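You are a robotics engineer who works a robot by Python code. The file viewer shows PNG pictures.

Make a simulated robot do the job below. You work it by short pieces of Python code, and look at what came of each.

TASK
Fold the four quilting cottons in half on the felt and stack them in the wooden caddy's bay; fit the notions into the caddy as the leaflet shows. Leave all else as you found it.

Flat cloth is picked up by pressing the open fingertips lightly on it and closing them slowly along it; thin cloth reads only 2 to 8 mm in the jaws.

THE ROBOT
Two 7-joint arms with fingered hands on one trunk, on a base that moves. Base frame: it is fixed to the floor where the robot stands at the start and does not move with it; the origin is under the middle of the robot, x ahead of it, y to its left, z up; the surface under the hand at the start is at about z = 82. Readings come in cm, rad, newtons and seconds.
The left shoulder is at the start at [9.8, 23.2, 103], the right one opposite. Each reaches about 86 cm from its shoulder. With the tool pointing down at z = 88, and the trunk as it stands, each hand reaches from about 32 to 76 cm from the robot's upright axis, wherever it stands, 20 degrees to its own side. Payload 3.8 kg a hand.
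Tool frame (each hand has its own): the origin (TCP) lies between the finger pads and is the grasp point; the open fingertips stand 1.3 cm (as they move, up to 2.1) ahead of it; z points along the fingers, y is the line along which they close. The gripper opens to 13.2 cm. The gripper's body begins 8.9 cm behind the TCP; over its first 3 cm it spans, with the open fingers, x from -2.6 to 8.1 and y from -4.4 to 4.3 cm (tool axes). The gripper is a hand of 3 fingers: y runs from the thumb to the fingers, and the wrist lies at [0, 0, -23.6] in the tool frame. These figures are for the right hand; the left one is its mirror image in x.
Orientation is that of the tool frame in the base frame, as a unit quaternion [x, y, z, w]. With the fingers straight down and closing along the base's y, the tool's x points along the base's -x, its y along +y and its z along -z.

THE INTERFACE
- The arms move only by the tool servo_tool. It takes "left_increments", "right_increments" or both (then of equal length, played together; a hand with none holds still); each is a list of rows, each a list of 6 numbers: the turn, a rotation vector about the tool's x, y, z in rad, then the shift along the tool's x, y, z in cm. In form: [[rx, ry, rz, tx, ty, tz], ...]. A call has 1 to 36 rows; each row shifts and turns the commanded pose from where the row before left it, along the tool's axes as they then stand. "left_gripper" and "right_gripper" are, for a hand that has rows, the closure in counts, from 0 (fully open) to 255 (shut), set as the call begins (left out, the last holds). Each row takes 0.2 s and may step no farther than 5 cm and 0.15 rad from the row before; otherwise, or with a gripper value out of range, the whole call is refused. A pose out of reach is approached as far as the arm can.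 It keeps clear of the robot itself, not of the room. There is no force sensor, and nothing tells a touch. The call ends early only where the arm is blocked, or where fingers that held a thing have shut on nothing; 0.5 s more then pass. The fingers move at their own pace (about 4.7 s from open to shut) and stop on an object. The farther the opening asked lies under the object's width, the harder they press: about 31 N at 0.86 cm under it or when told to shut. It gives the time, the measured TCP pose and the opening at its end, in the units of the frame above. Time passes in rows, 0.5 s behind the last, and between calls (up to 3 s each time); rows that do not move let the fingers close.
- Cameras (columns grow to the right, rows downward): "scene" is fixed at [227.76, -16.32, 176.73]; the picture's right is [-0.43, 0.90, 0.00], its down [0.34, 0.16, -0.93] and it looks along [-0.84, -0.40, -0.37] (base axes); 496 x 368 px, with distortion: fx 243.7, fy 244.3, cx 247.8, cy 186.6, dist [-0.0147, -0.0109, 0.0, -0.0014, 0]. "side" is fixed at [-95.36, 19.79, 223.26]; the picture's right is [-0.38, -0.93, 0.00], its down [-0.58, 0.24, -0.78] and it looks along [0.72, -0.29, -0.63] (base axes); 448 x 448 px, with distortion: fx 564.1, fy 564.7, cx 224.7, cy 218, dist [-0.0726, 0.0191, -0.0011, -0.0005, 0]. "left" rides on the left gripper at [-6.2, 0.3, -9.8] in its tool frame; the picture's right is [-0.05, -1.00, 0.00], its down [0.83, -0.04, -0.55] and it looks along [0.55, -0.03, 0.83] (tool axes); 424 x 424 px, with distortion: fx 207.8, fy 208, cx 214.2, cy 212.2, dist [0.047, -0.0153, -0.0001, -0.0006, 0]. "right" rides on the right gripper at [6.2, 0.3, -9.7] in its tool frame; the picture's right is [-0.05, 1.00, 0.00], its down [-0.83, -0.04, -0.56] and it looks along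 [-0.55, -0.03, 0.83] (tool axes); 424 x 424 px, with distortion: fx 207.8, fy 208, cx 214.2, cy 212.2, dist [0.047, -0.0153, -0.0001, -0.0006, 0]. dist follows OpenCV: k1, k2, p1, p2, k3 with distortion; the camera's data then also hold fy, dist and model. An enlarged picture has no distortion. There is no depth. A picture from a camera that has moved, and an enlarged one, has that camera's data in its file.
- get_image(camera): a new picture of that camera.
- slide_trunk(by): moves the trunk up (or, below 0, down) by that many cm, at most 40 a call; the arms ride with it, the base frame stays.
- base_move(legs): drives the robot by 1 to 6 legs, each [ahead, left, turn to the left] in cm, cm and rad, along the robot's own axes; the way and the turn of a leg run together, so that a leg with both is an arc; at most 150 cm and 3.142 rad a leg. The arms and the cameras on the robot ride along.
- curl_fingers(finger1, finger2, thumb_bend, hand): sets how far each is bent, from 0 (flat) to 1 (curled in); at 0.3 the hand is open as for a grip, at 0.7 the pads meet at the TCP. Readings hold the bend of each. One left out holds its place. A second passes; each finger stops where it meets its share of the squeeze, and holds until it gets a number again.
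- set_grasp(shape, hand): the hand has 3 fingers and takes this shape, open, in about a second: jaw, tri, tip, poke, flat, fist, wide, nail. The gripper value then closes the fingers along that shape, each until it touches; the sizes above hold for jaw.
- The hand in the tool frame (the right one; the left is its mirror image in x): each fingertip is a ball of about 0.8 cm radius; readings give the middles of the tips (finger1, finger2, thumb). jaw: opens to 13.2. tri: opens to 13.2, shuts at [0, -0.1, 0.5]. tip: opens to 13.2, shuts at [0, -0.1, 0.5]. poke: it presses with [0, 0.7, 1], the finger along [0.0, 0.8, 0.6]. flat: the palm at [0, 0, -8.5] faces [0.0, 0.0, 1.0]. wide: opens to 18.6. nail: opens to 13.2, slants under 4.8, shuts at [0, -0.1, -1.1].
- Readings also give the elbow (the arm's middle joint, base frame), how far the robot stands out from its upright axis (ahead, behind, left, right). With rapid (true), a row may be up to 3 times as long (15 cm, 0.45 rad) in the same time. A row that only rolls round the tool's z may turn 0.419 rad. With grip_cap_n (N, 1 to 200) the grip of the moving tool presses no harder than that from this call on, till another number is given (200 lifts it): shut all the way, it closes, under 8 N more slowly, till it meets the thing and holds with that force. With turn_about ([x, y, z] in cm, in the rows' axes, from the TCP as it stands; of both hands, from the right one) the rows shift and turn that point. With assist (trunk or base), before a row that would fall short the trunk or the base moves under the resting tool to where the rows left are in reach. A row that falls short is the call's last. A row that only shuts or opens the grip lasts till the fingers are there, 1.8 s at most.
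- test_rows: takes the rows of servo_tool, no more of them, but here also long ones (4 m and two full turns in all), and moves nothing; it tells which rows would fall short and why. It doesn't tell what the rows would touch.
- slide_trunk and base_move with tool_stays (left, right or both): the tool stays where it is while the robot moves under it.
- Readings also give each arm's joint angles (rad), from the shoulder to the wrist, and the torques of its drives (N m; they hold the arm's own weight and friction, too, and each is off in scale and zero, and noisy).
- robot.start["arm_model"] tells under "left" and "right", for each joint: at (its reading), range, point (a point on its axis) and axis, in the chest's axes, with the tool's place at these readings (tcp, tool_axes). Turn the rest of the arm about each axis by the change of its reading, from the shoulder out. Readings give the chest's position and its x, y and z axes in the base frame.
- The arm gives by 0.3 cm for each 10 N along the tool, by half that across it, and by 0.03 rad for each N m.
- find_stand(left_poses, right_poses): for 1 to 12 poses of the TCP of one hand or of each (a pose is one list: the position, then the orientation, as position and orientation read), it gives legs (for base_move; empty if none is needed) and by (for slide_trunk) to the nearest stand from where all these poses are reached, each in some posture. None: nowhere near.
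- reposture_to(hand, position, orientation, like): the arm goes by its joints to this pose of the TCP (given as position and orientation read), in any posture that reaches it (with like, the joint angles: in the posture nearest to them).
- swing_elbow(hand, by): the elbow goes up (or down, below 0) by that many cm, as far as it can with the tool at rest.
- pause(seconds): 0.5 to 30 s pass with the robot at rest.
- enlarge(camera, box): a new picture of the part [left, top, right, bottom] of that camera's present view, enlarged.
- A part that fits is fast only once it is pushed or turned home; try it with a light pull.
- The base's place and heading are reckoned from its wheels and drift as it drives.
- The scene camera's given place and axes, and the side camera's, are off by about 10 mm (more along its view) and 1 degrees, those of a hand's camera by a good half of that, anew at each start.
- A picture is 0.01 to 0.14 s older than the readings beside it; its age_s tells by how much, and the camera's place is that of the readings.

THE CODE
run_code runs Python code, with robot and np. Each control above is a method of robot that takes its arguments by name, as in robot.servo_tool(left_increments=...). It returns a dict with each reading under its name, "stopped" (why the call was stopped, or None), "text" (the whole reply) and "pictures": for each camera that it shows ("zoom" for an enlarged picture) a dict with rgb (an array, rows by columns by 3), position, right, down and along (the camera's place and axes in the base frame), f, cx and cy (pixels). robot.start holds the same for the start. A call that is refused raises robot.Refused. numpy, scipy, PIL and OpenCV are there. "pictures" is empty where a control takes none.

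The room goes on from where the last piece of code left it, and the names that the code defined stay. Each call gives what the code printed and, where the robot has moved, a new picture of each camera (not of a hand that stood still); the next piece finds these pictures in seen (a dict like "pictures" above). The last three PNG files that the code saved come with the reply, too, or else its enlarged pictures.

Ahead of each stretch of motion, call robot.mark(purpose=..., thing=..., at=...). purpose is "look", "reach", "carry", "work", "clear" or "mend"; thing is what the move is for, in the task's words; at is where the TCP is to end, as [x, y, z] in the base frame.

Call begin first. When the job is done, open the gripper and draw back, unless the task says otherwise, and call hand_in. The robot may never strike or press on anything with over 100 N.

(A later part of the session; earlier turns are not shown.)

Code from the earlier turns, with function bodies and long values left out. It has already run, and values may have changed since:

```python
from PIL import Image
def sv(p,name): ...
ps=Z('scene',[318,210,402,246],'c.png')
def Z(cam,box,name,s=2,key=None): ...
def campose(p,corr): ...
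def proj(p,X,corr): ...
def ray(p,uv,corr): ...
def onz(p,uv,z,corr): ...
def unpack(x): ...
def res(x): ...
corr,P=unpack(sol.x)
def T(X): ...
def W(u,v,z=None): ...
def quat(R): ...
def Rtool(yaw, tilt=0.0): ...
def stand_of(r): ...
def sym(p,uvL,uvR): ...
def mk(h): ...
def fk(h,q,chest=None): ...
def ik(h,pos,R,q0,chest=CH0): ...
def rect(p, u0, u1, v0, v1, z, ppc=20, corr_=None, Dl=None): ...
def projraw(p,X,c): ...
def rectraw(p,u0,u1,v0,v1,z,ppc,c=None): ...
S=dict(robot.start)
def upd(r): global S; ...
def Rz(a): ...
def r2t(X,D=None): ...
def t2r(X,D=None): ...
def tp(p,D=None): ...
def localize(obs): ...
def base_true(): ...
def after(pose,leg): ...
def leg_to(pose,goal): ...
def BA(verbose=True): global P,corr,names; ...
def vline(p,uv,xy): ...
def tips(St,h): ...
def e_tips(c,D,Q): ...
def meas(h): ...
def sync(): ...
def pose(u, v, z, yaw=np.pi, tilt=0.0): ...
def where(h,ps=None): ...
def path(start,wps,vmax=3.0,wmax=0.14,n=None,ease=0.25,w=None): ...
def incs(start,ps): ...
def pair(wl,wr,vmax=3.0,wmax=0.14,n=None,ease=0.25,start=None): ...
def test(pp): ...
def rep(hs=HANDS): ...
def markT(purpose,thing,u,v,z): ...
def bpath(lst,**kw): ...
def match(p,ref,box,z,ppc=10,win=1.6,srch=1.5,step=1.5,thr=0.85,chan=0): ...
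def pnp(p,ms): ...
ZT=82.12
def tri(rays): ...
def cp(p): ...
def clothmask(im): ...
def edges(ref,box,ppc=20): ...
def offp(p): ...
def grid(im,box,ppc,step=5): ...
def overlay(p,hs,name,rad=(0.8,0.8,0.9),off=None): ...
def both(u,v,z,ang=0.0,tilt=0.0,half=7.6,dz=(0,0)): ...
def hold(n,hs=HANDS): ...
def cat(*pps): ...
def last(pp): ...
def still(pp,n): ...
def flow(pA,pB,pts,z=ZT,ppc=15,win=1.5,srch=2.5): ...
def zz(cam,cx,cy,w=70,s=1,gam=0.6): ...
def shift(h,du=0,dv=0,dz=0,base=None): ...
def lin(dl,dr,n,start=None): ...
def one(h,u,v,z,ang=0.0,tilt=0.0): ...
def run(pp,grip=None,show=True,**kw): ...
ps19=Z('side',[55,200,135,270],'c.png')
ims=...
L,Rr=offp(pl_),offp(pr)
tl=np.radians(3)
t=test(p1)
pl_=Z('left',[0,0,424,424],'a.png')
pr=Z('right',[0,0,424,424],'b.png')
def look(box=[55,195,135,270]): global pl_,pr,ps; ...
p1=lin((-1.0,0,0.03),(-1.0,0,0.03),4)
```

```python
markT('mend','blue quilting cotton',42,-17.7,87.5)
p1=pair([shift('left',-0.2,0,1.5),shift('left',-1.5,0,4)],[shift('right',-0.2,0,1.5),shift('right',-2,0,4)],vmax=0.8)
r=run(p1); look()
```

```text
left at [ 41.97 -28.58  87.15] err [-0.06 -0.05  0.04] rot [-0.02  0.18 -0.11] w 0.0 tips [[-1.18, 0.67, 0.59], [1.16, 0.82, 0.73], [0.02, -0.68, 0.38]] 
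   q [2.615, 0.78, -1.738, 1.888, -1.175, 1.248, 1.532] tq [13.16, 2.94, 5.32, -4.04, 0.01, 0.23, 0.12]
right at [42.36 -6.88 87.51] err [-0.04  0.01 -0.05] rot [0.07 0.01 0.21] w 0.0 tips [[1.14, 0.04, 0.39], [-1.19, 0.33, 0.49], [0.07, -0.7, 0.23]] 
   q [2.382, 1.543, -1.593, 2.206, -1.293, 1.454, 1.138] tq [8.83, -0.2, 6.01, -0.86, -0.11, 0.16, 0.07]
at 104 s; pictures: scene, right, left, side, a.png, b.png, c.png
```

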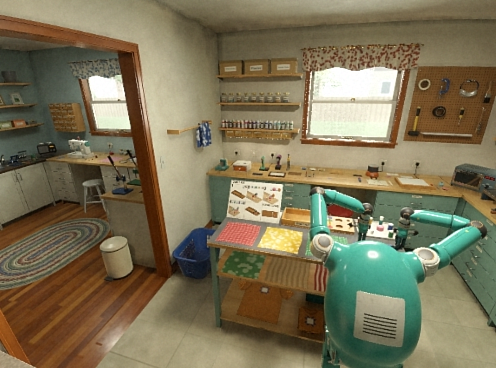

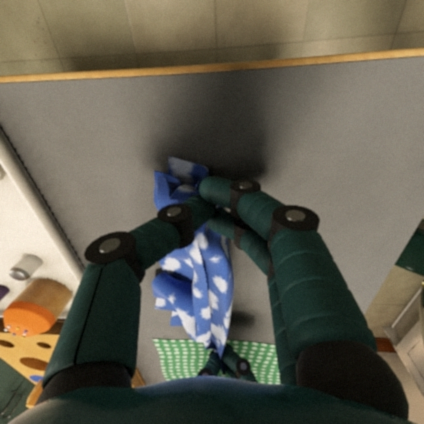

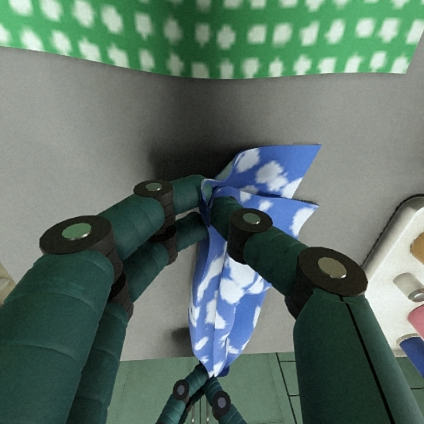

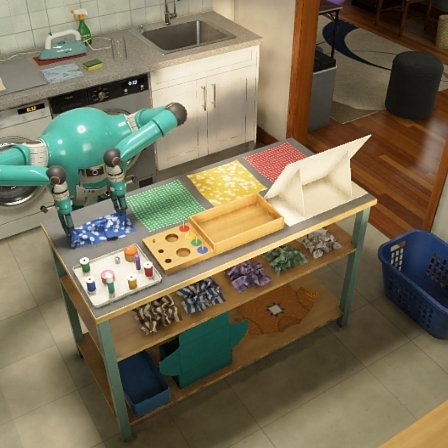

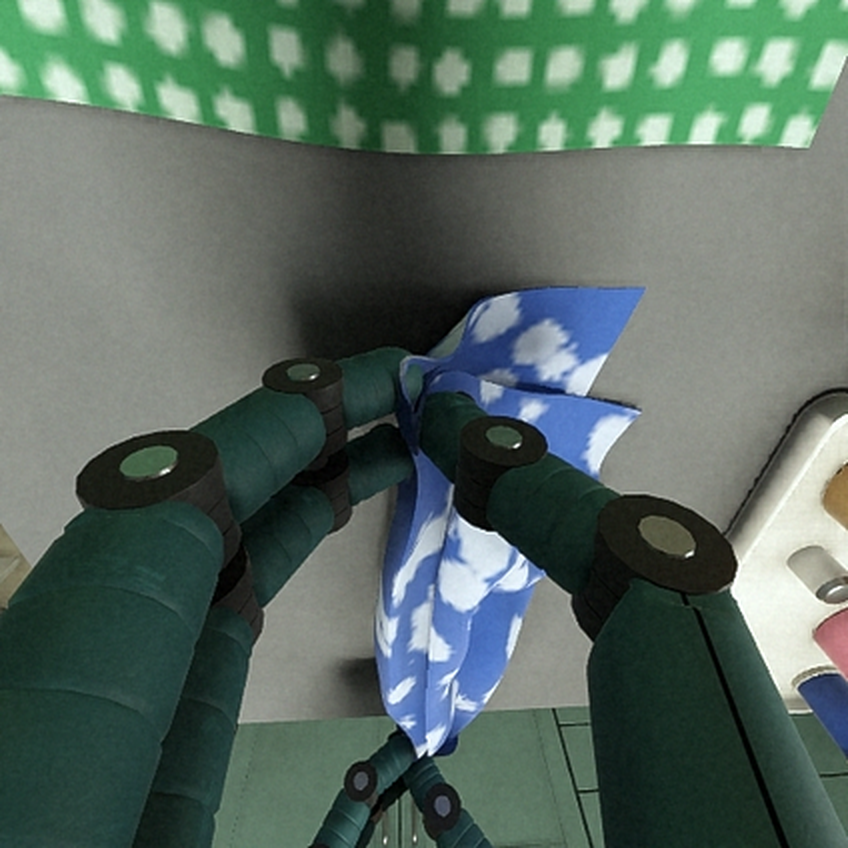

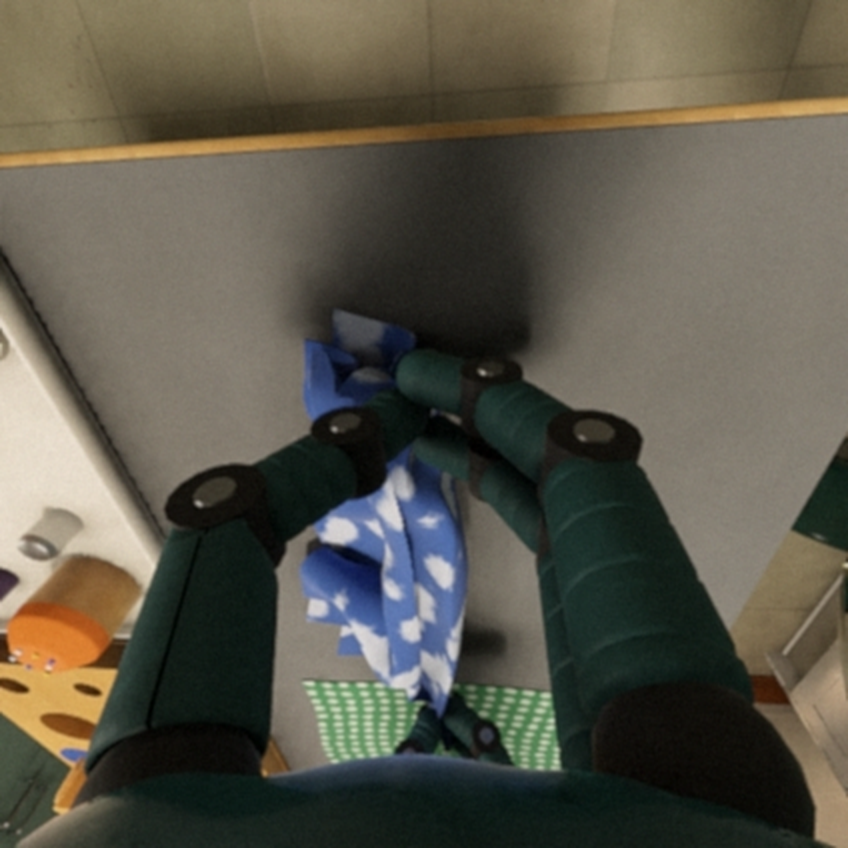

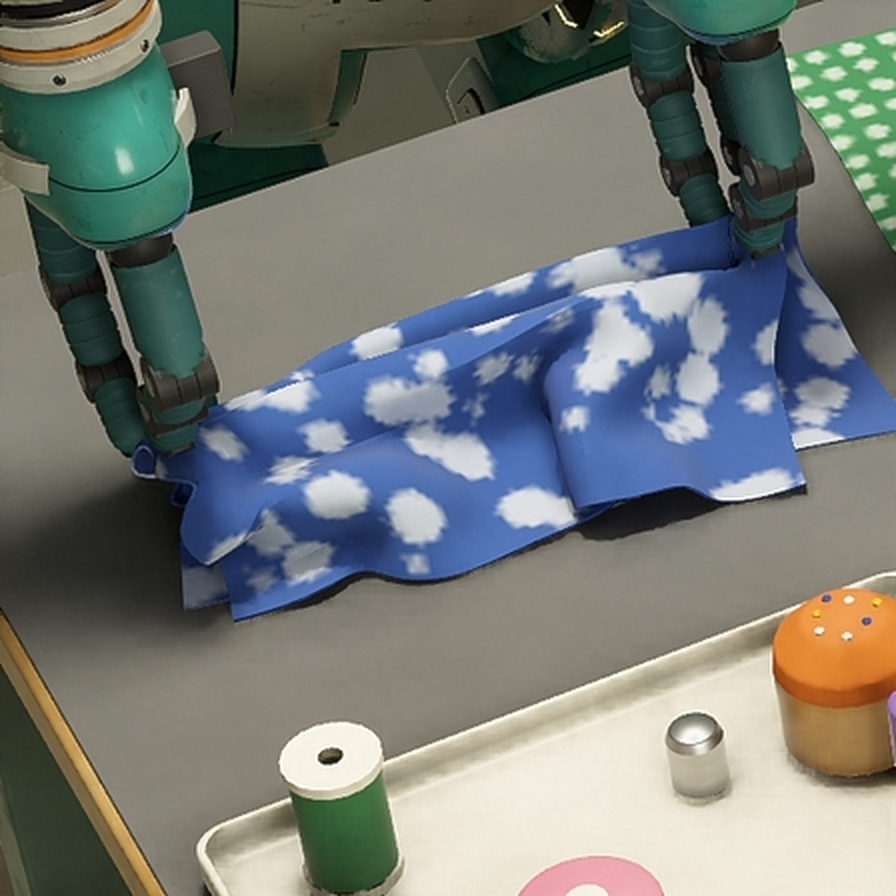

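```python
markT('mend','blue quilting cotton',34,-17.7,97.5)
p1=pair([one('left',34,-28.7,97.5,0,tl)],[one('right',34,-6.6,97.5,0,tl)],vmax=1.8)
r=run(p1); look([55,185,140,270])
```

```text
left at [ 34.05 -28.89  97.24] err [-0.11  0.03 -0.06] rot [-0.02  0.18 -0.11] w 0.0 tips [[-1.18, 0.67, 0.59], [1.16, 0.82, 0.73], [0.02, -0.68, 0.38]] 
   q [2.655, 0.75, -1.658, 1.466, -1.061, 1.51, 1.21] tq [14.45, 4.29, 4.9, -4.08, -0.17, 1.01, 0.11]
right at [34.26 -6.57 97.72] err [-0.02 -0.08 -0.03] rot [-0.09 -0.01  0.38] w 0.0 tips [[1.14, 0.04, 0.39], [-1.19, 0.33, 0.49], [0.07, -0.7, 0.23]] 
   q [2.491, 1.379, -1.522, 1.749, -1.183, 1.682, 0.904] tq [11.12, 1.06, 5.47, -1.68, -0.57, 0.57, 0.13]
at 107 s; pictures: scene, right, left, side, a.png, b.png, c.png
```

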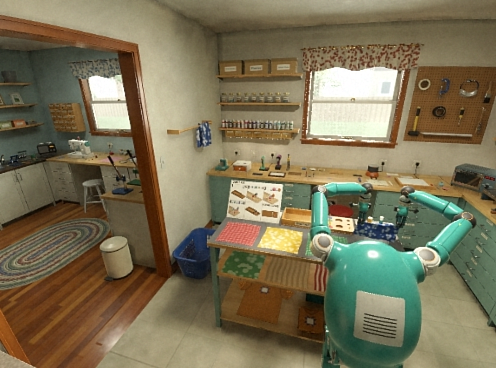

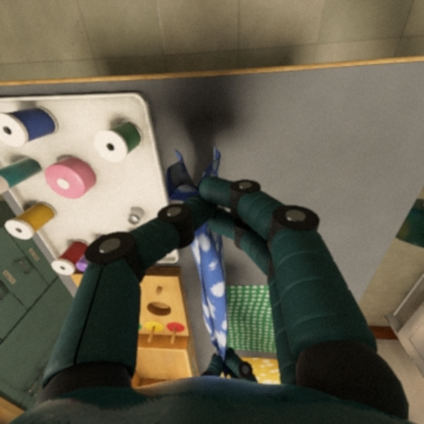

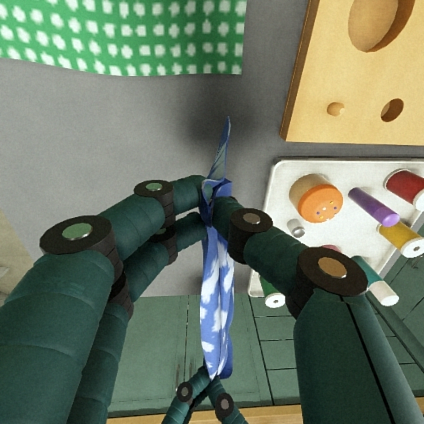

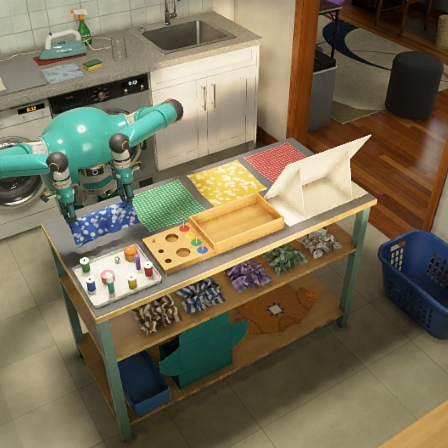

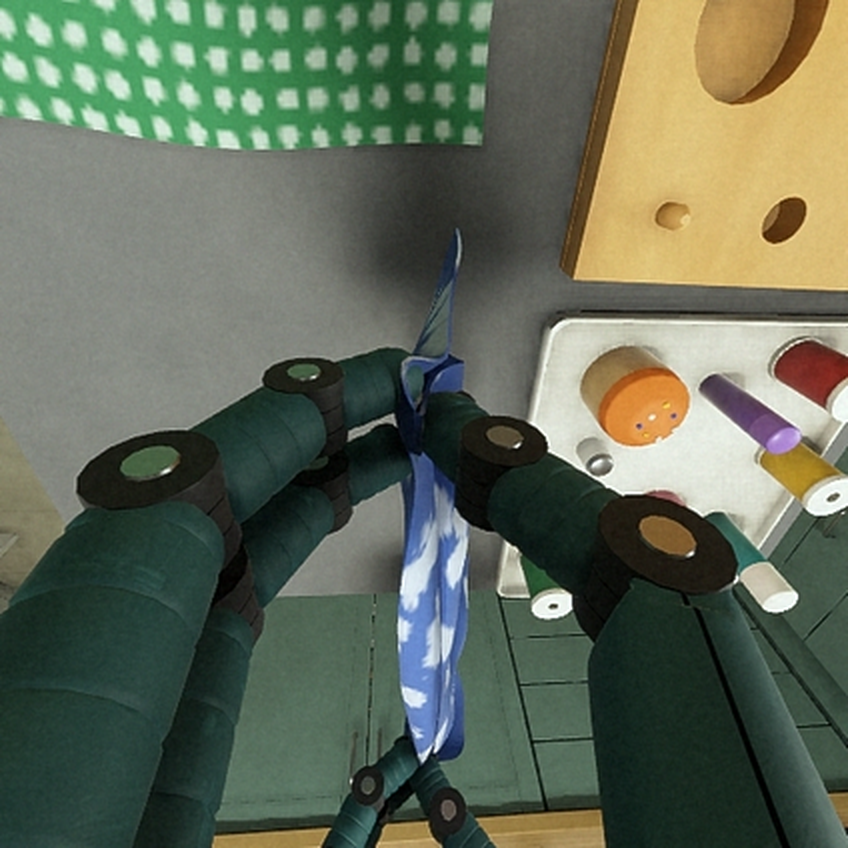

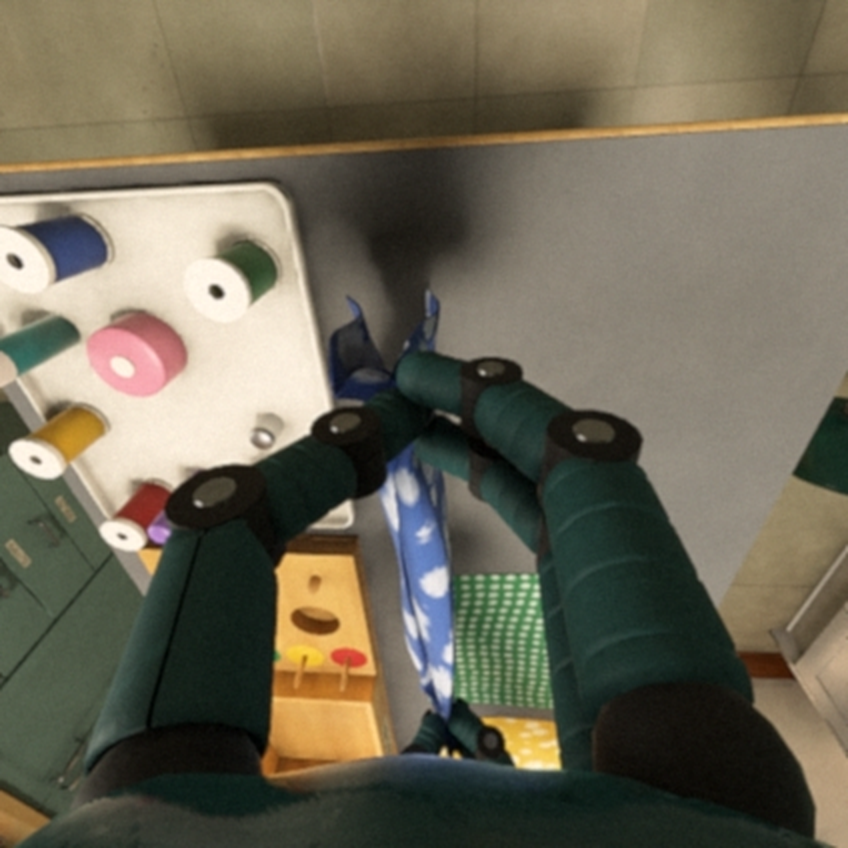

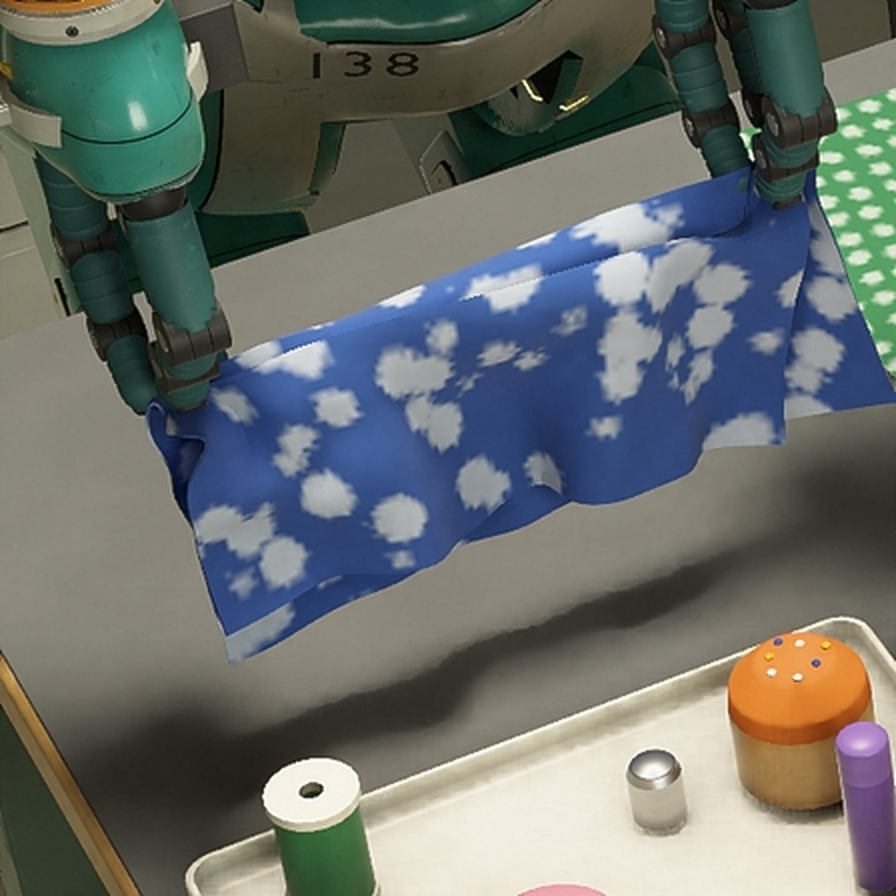

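```python
Z('left',[180,150,270,240],'a.png');Z('left',[175,230,275,390],'b.png');Z('side',[100,192,146,238],'c.png');
```

```text
at 107 s; pictures: a.png, b.png, c.png
```

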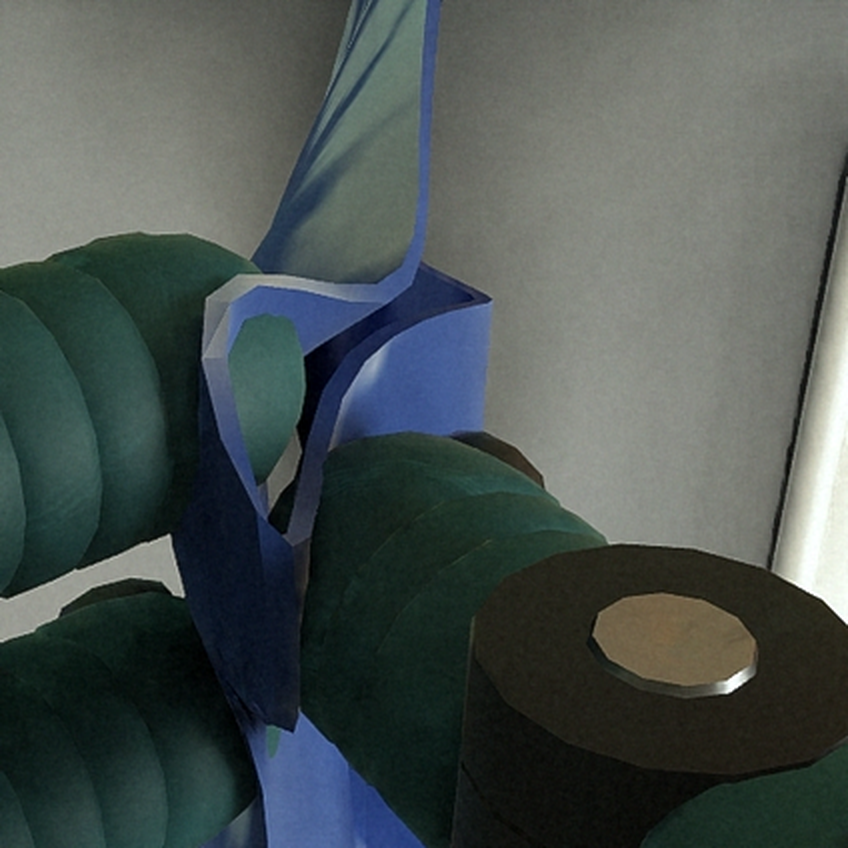

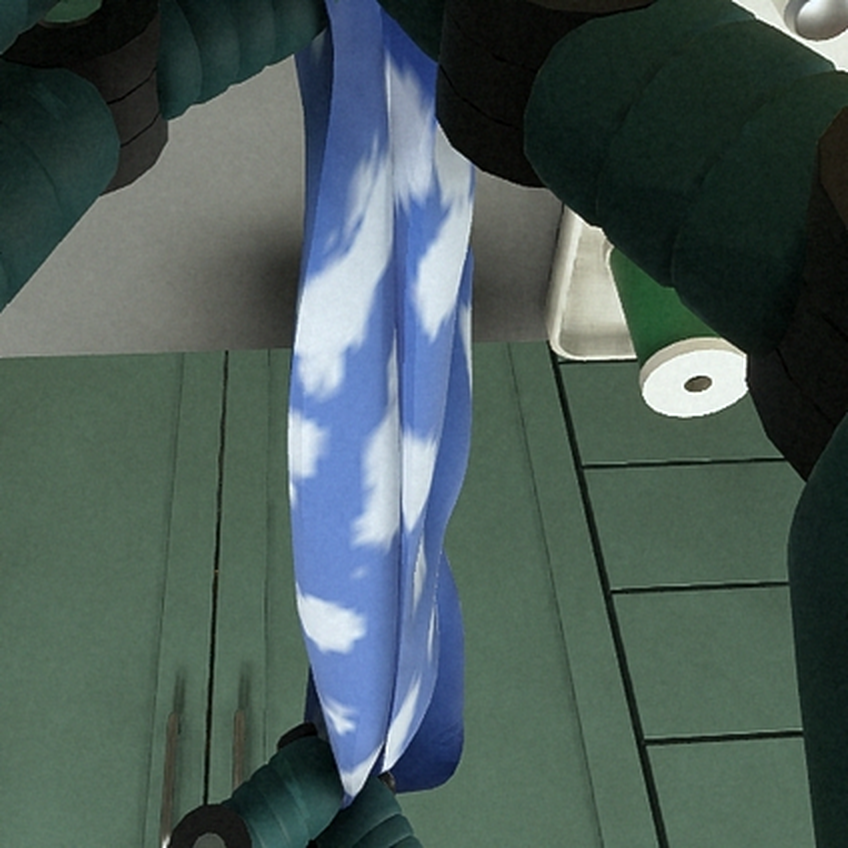

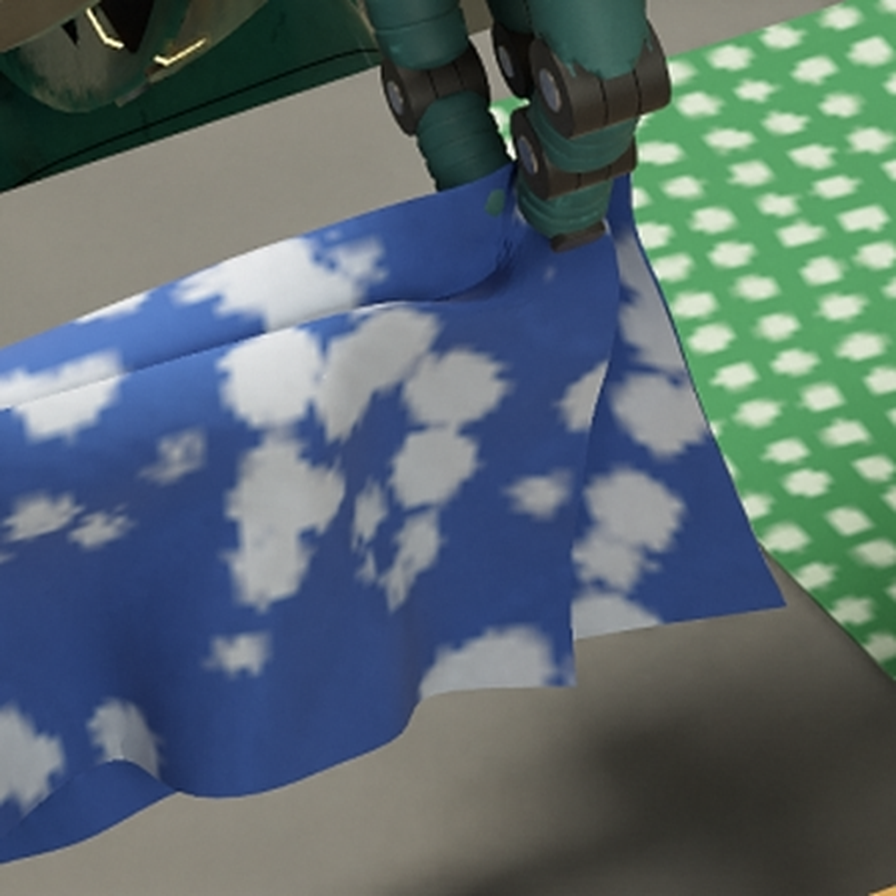

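```python
p1=lin((0,0.6,0),(0,-0.6,0),3)
r=run(cat(p1,still(p1,2))); look([60,185,150,270])
```

```text
left at [ 34.05 -28.34  97.32] err [-0.09 -0.02  0.02] rot [-0.18  0.16 -0.03] w 0.0 tips [[-1.18, 0.67, 0.59], [1.16, 0.82, 0.73], [0.02, -0.68, 0.38]] 
   q [2.658, 0.733, -1.656, 1.45, -1.059, 1.513, 1.213] tq [13.96, 3.16, 5.3, -4.36, 0.05, 0.06, 0.09]
right at [34.23 -7.07 97.64] err [-0.08  0.01 -0.11] rot [-0.09 -0.01  0.22] w 0.0 tips [[1.14, 0.04, 0.39], [-1.19, 0.33, 0.49], [0.07, -0.7, 0.23]] 
   q [2.519, 1.368, -1.559, 1.751, -1.175, 1.665, 0.911] tq [11.05, 0.6, 6.3, -1.43, -0.03, 0.01, 0.1]
at 109 s; pictures: scene, right, left, side, a.png, b.png, c.png
```

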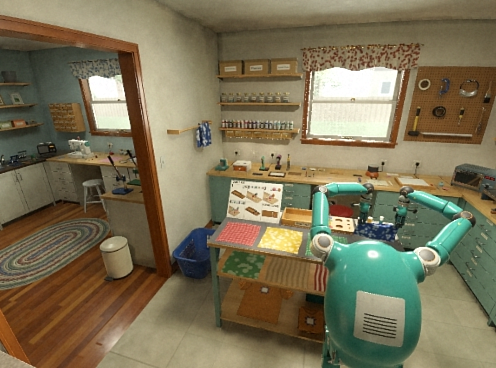

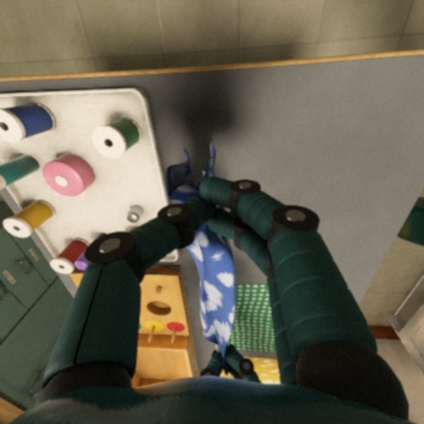

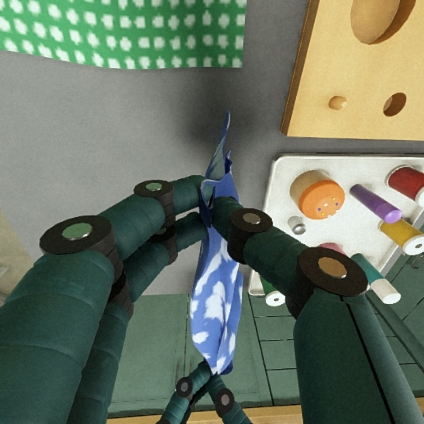

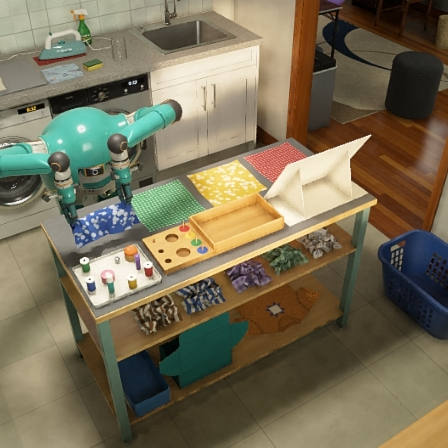

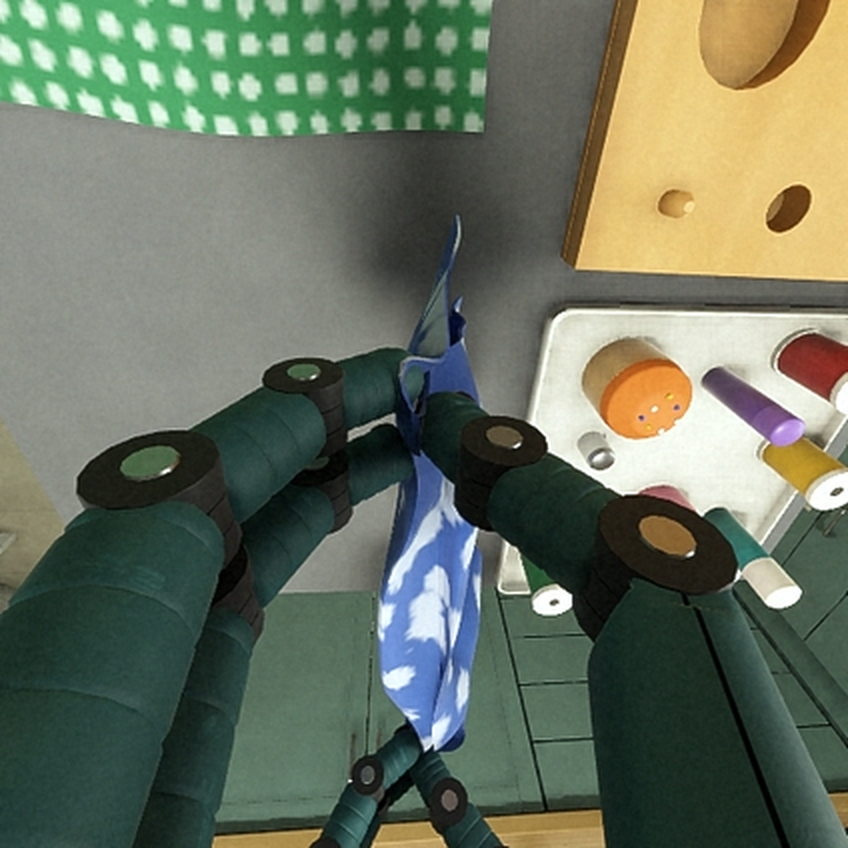

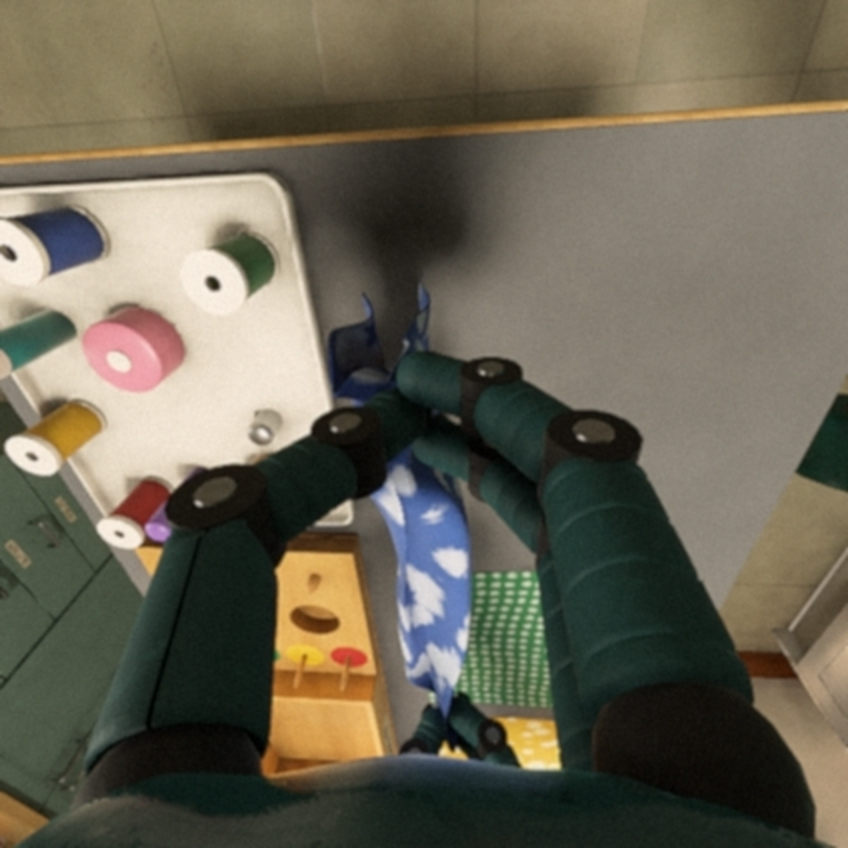

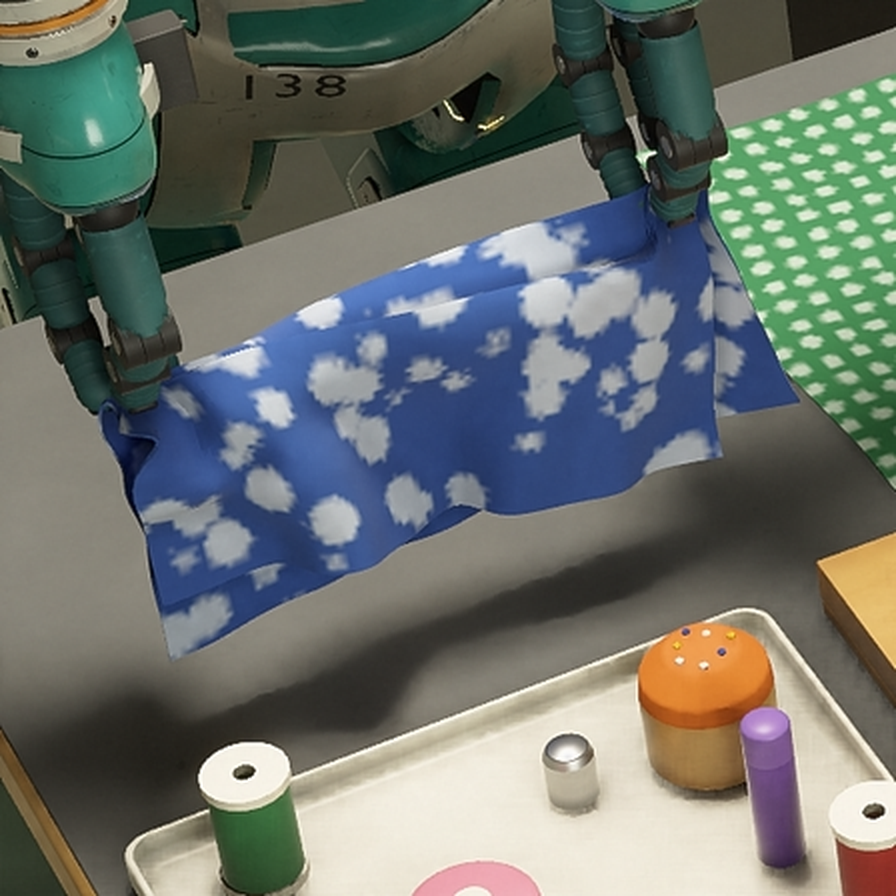

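```python
wp=[(42,97.8,0.03),(46.8,97.0,0.0),(46.3,94.3,0.0),(42,89.2,-0.08),(36,84.2,-0.15)]
p1=pair([one('left',u,-28.3,z,0,t) for u,z,t in wp],[one('right',u,-7.0,z,0,t) for u,z,t in wp],vmax=1.3)
t=test(p1); print(len(p1['left']),t[:200])
if 'every row' in t:
    markT('mend','blue quilting cotton',36,-17.7,84.2)
    r=run(p1)
    markT('clear','blue quilting cotton',42,-17.7,90)
    r=run(lin((-1.0,0,0.3),(-1.0,0,0.3),5),grip=192,show=False)
    p2=pair([one('left',34.2,-28.3,87,0,-0.1),one('left',41,-28.3,91,0,0.0)],[one('right',34.2,-7,87,0,-0.1),one('right',41,-7,91,0,0.0)],vmax=1.6)
    r=run(p2,grip=192)
look([55,195,135,270])
```

```text
33 every row is in reach
left fingertips at the last pose, as now bent (base frame): [[81.3, -11.7, 83.5], [80.8, -9.3, 83.4], [79.6, -10.9, 83.5]]
right fingertips at the last pose, as now bent (base fr
left at [ 36.09 -28.61  83.98] err [-0.04 -0.07 -0.02] rot [-0.07  0.08 -0.25] w 0.0 tips [[-1.18, 0.67, 0.59], [1.16, 0.82, 0.73], [0.02, -0.68, 0.38]] 
   q [2.368, 0.696, -1.616, 1.496, -1.126, 1.445, 1.236] tq [14.77, 2.73, 4.97, -3.21, 0.09, 0.17, 0.07]
right at [36.32 -6.82 84.41] err [ 0.    0.08 -0.04] rot [-0.06 -0.18 -0.16] w 0.0 tips [[1.14, 0.04, 0.39], [-1.19, 0.33, 0.49], [0.07, -0.7, 0.23]] 
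   q [2.311, 1.328, -1.682, 1.796, -1.175, 1.501, 0.897] tq [11.48, 2.32, 6.52, -1.07, -0.1, 0.22, 0.13]
left at [ 41.05 -28.57  90.8 ] err [-0.09 -0.05  0.  ] rot [-0.08  0.23  0.13] w 3.18 tips [[-1.23, 2.45, 0.51], [1.16, 2.46, 0.47], [-0.02, -2.6, 0.34]] 
   q [2.529, 0.794, -1.555, 1.78, -1.15, 1.442, 1.475] tq [13.56, 3.11, 5.7, -3.86, 0.13, -0.03, 0.05]
right at [41.27 -6.83 91.12] err [-0.05  0.06 -0.13] rot [ 0.05 -0.26 -0.04] w 3.32 tips [[1.14, 2.49, 0.46], [-1.26, 2.56, 0.48], [0.03, -2.66, 0.44]] 
   q [2.44, 1.503, -1.573, 2.077, -1.182, 1.559, 1.072] tq [9.55, 0.29, 6.26, -1.23, -0.03, -0.07, 0.1]
at 120 s; pictures: scene, right, left, side, a.png, b.png, c.png
```

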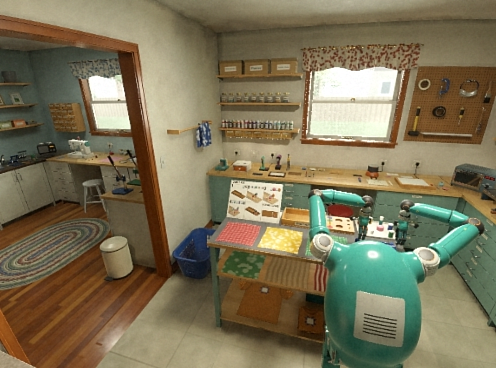

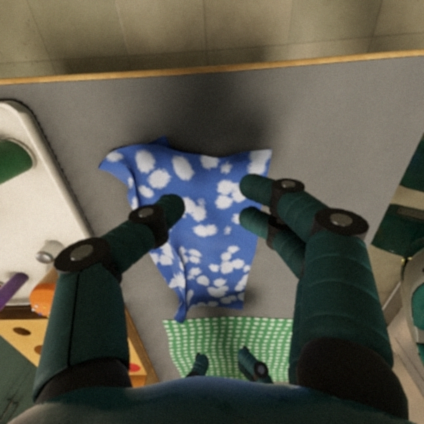

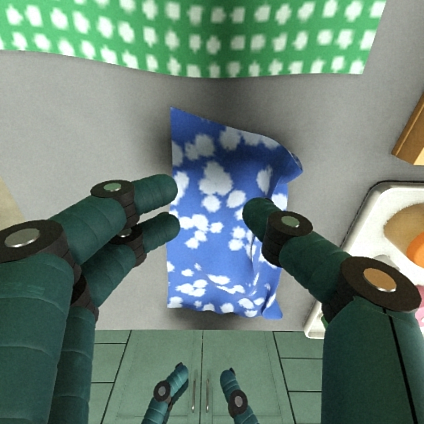

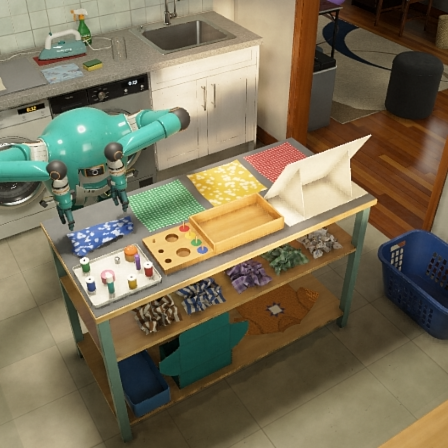

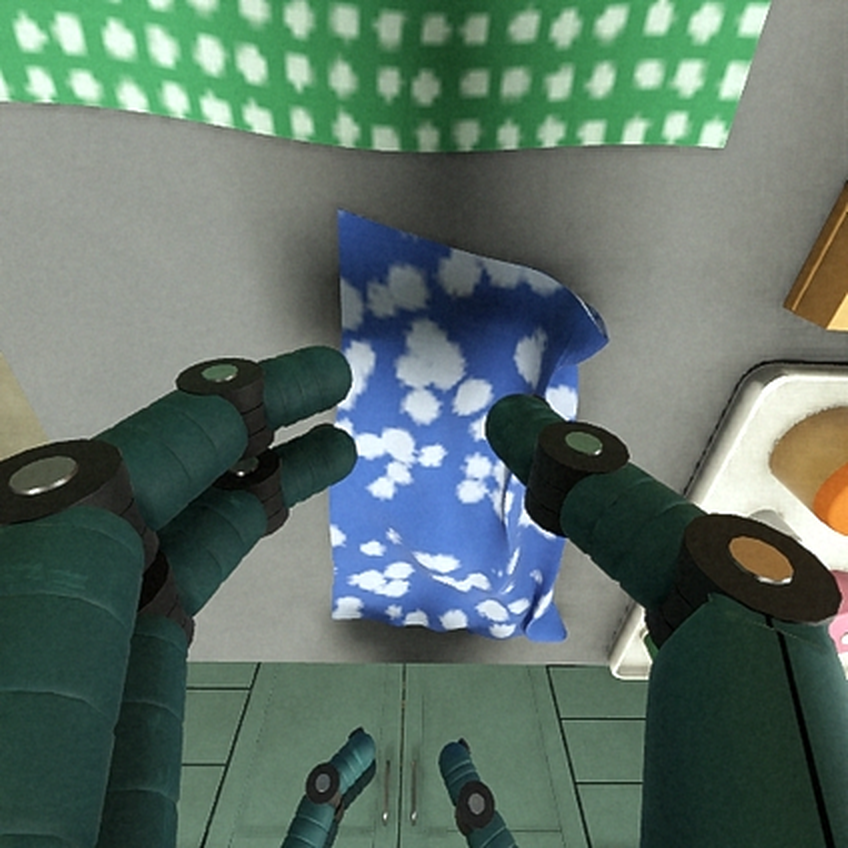

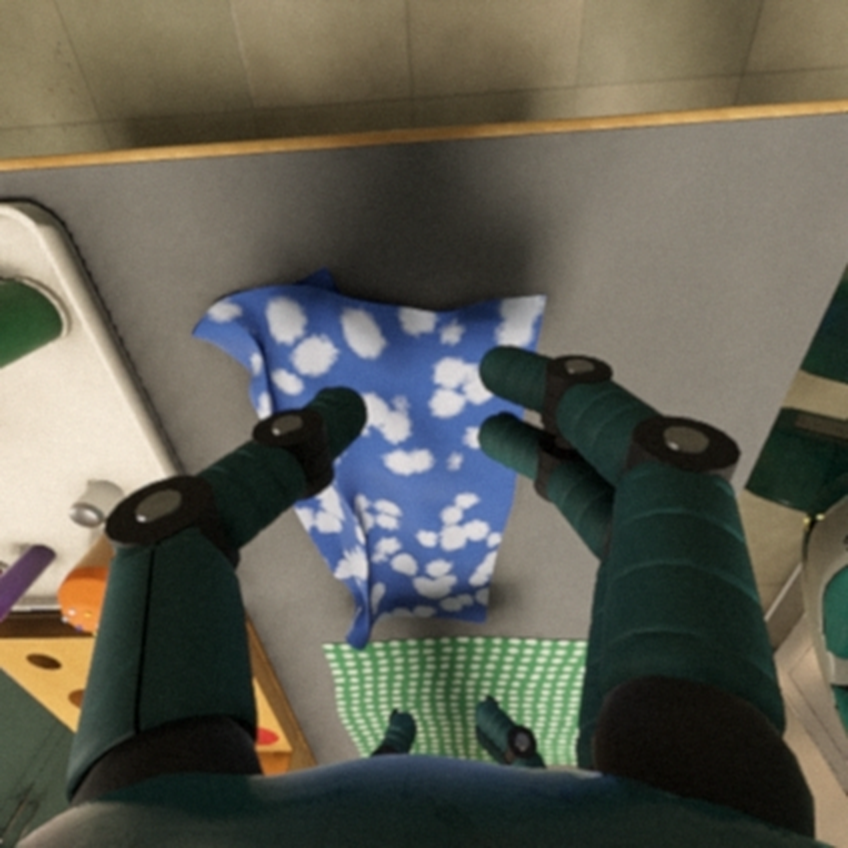

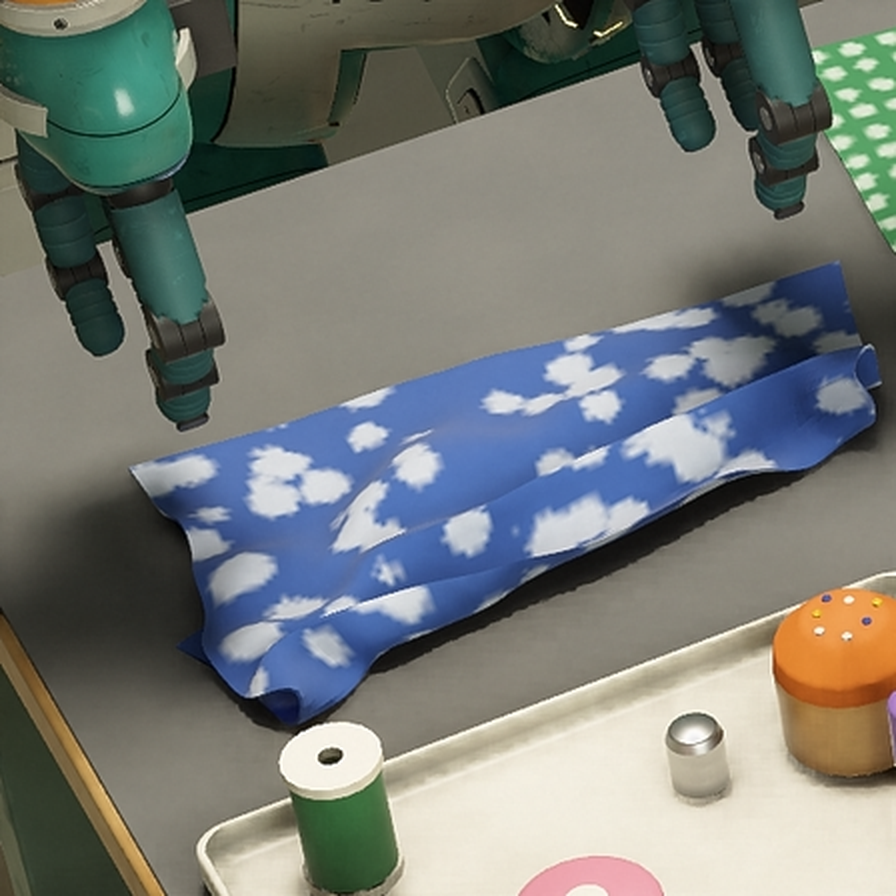

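```python
def tris(d):
    L,Rr=offp(pl_),offp(pr); out={}
    for n,o in d.items():
        X,e=tri([ray({'l':L,'r':Rr,'s':ps}[k],uv,corr) for k,uv in o.items()]); out[n]=T(X); print(n,T(X),e)
    return out
c=tris(dict(L=dict(l=(339,210),r=(485,620),s=(839,261)),R=dict(r=(545,295),l=(333,617),s=(130,467))))
bx=(28,52,-35,-1)
ims=[grid(rect(p,*bx,ZT+0.1,14),bx,14) for p in (offp(pl_),offp(pr))]
Image.fromarray(np.hstack(ims)).save('a.png')
Z('left',[140,80,280,220],'b.png');Z('right',[170,110,300,240],'c.png');
```

```text
L [ 44.11 -32.1   82.06] [0.09, 0.09, 0.07]
R [46.35 -6.27 82.15] [0.1, 0.1, 0.02]
at 120 s; pictures: a.png, b.png, c.png
```

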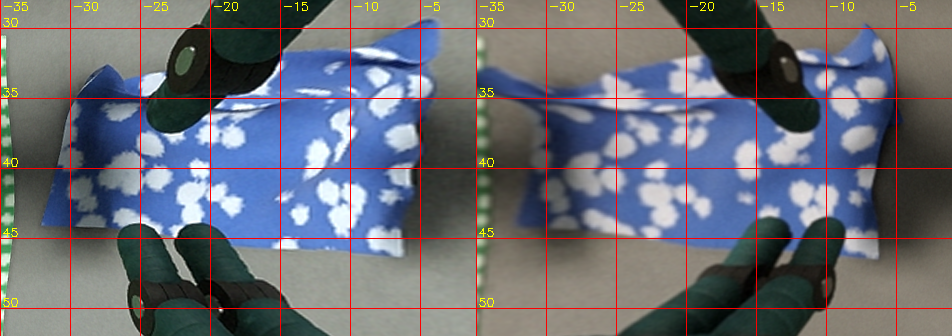

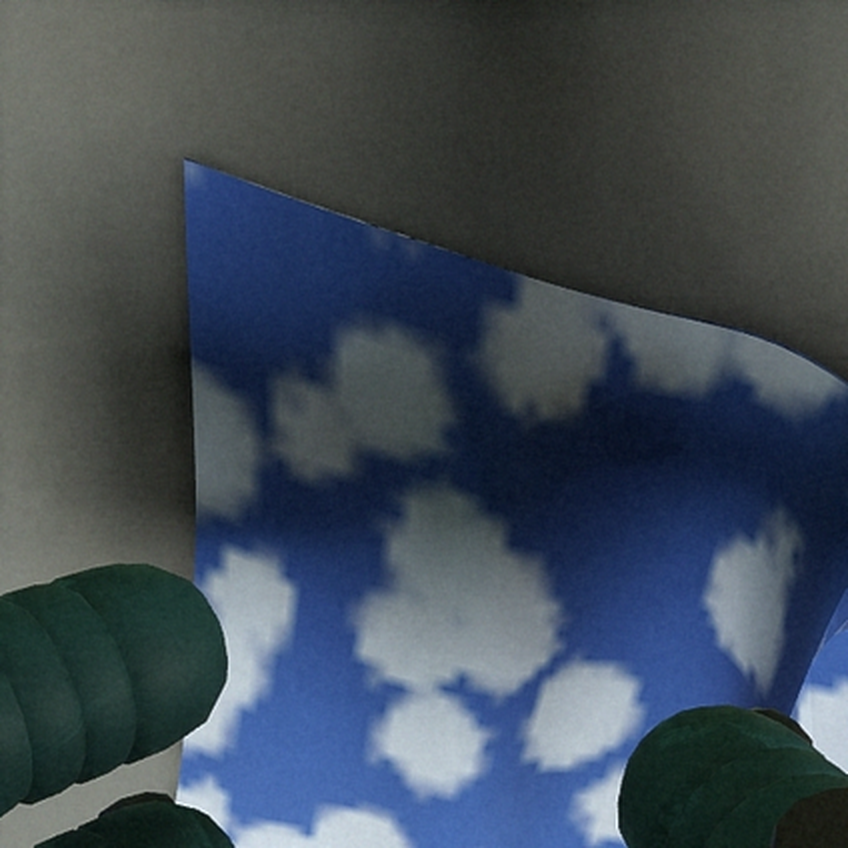

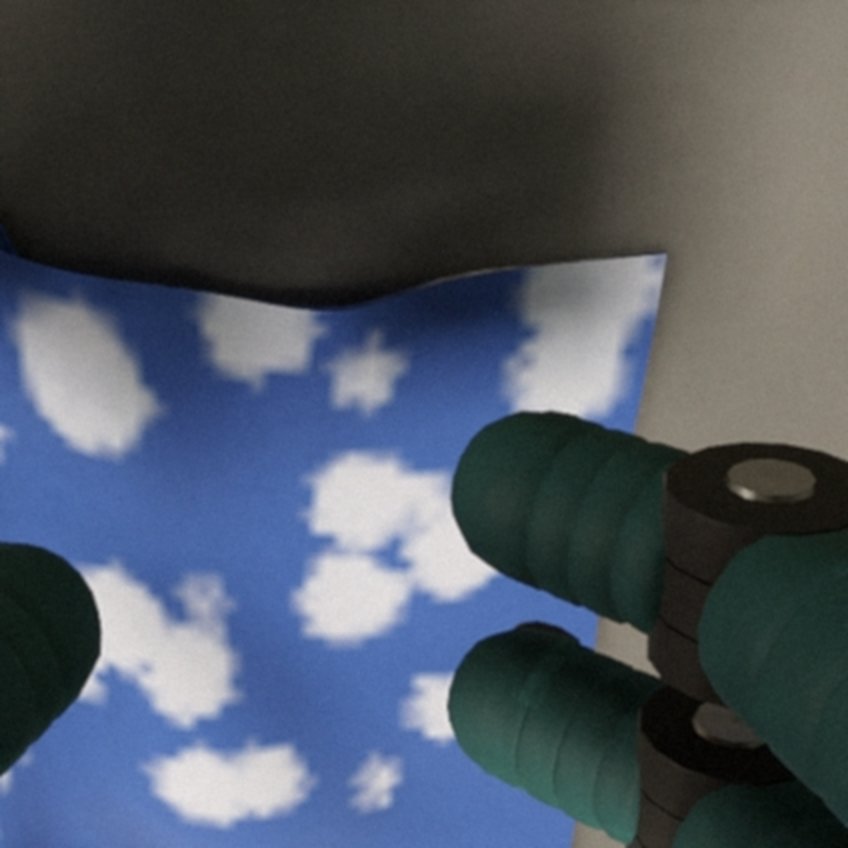

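```python
def corner_pose(h,cu,cv,ang,inn,lat=1.55,z=83.2,tilt=0.0):
    # inn: how far the TCP stands inside the near edge; lat: how far in from the side edge
    f=np.array([-np.cos(ang),-np.sin(ang)]); e=np.array([-np.sin(ang),np.cos(ang)])*(1 if h=='left' else -1)
    X=np.array([cu,cv])+inn*f+lat*e
    return one(h,X[0],X[1],z,ang,tilt)
aL,aR=np.radians(-8),np.radians(-1)
tl=np.radians(1)
markT('mend','blue quilting cotton',43.6,-19,83.2)
p1=pair([corner_pose('left',44.11,-32.1,aL,1.65,z=z,tilt=tl) for z in (85.5,83.2)],[corner_pose('right',46.35,-6.27,aR,1.65,z=z,tilt=tl) for z in (85.5,83.2)],vmax=1.0)
r=run(p1,grip=185); look([55,195,135,270])
```

```text
left at [ 42.75 -30.65  83.11] err [-0.07 -0.09  0.11] rot [-0.31  0.11 -0.25] w 3.46 tips [[-1.27, 2.62, 0.49], [1.12, 2.59, 0.48], [-0.02, -2.75, 0.35]] 
   q [2.416, 0.829, -1.627, 1.963, -1.319, 1.306, 1.449] tq [12.47, 1.86, 4.7, -3.05, 0.09, -0.03, -0.01]
right at [44.96 -7.64 83.5 ] err [-0.02  0.05  0.05] rot [-0.   -0.28 -0.18] w 3.69 tips [[1.21, 2.56, 0.58], [-1.18, 2.65, 0.46], [0.01, -2.79, 0.39]] 
   q [2.327, 1.529, -1.653, 2.299, -1.353, 1.37, 1.239] tq [6.75, -0.42, 4.91, -0.24, -0.11, -0.18, 0.2]
at 123 s; pictures: scene, right, left, side, a.png, b.png, c.png
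```

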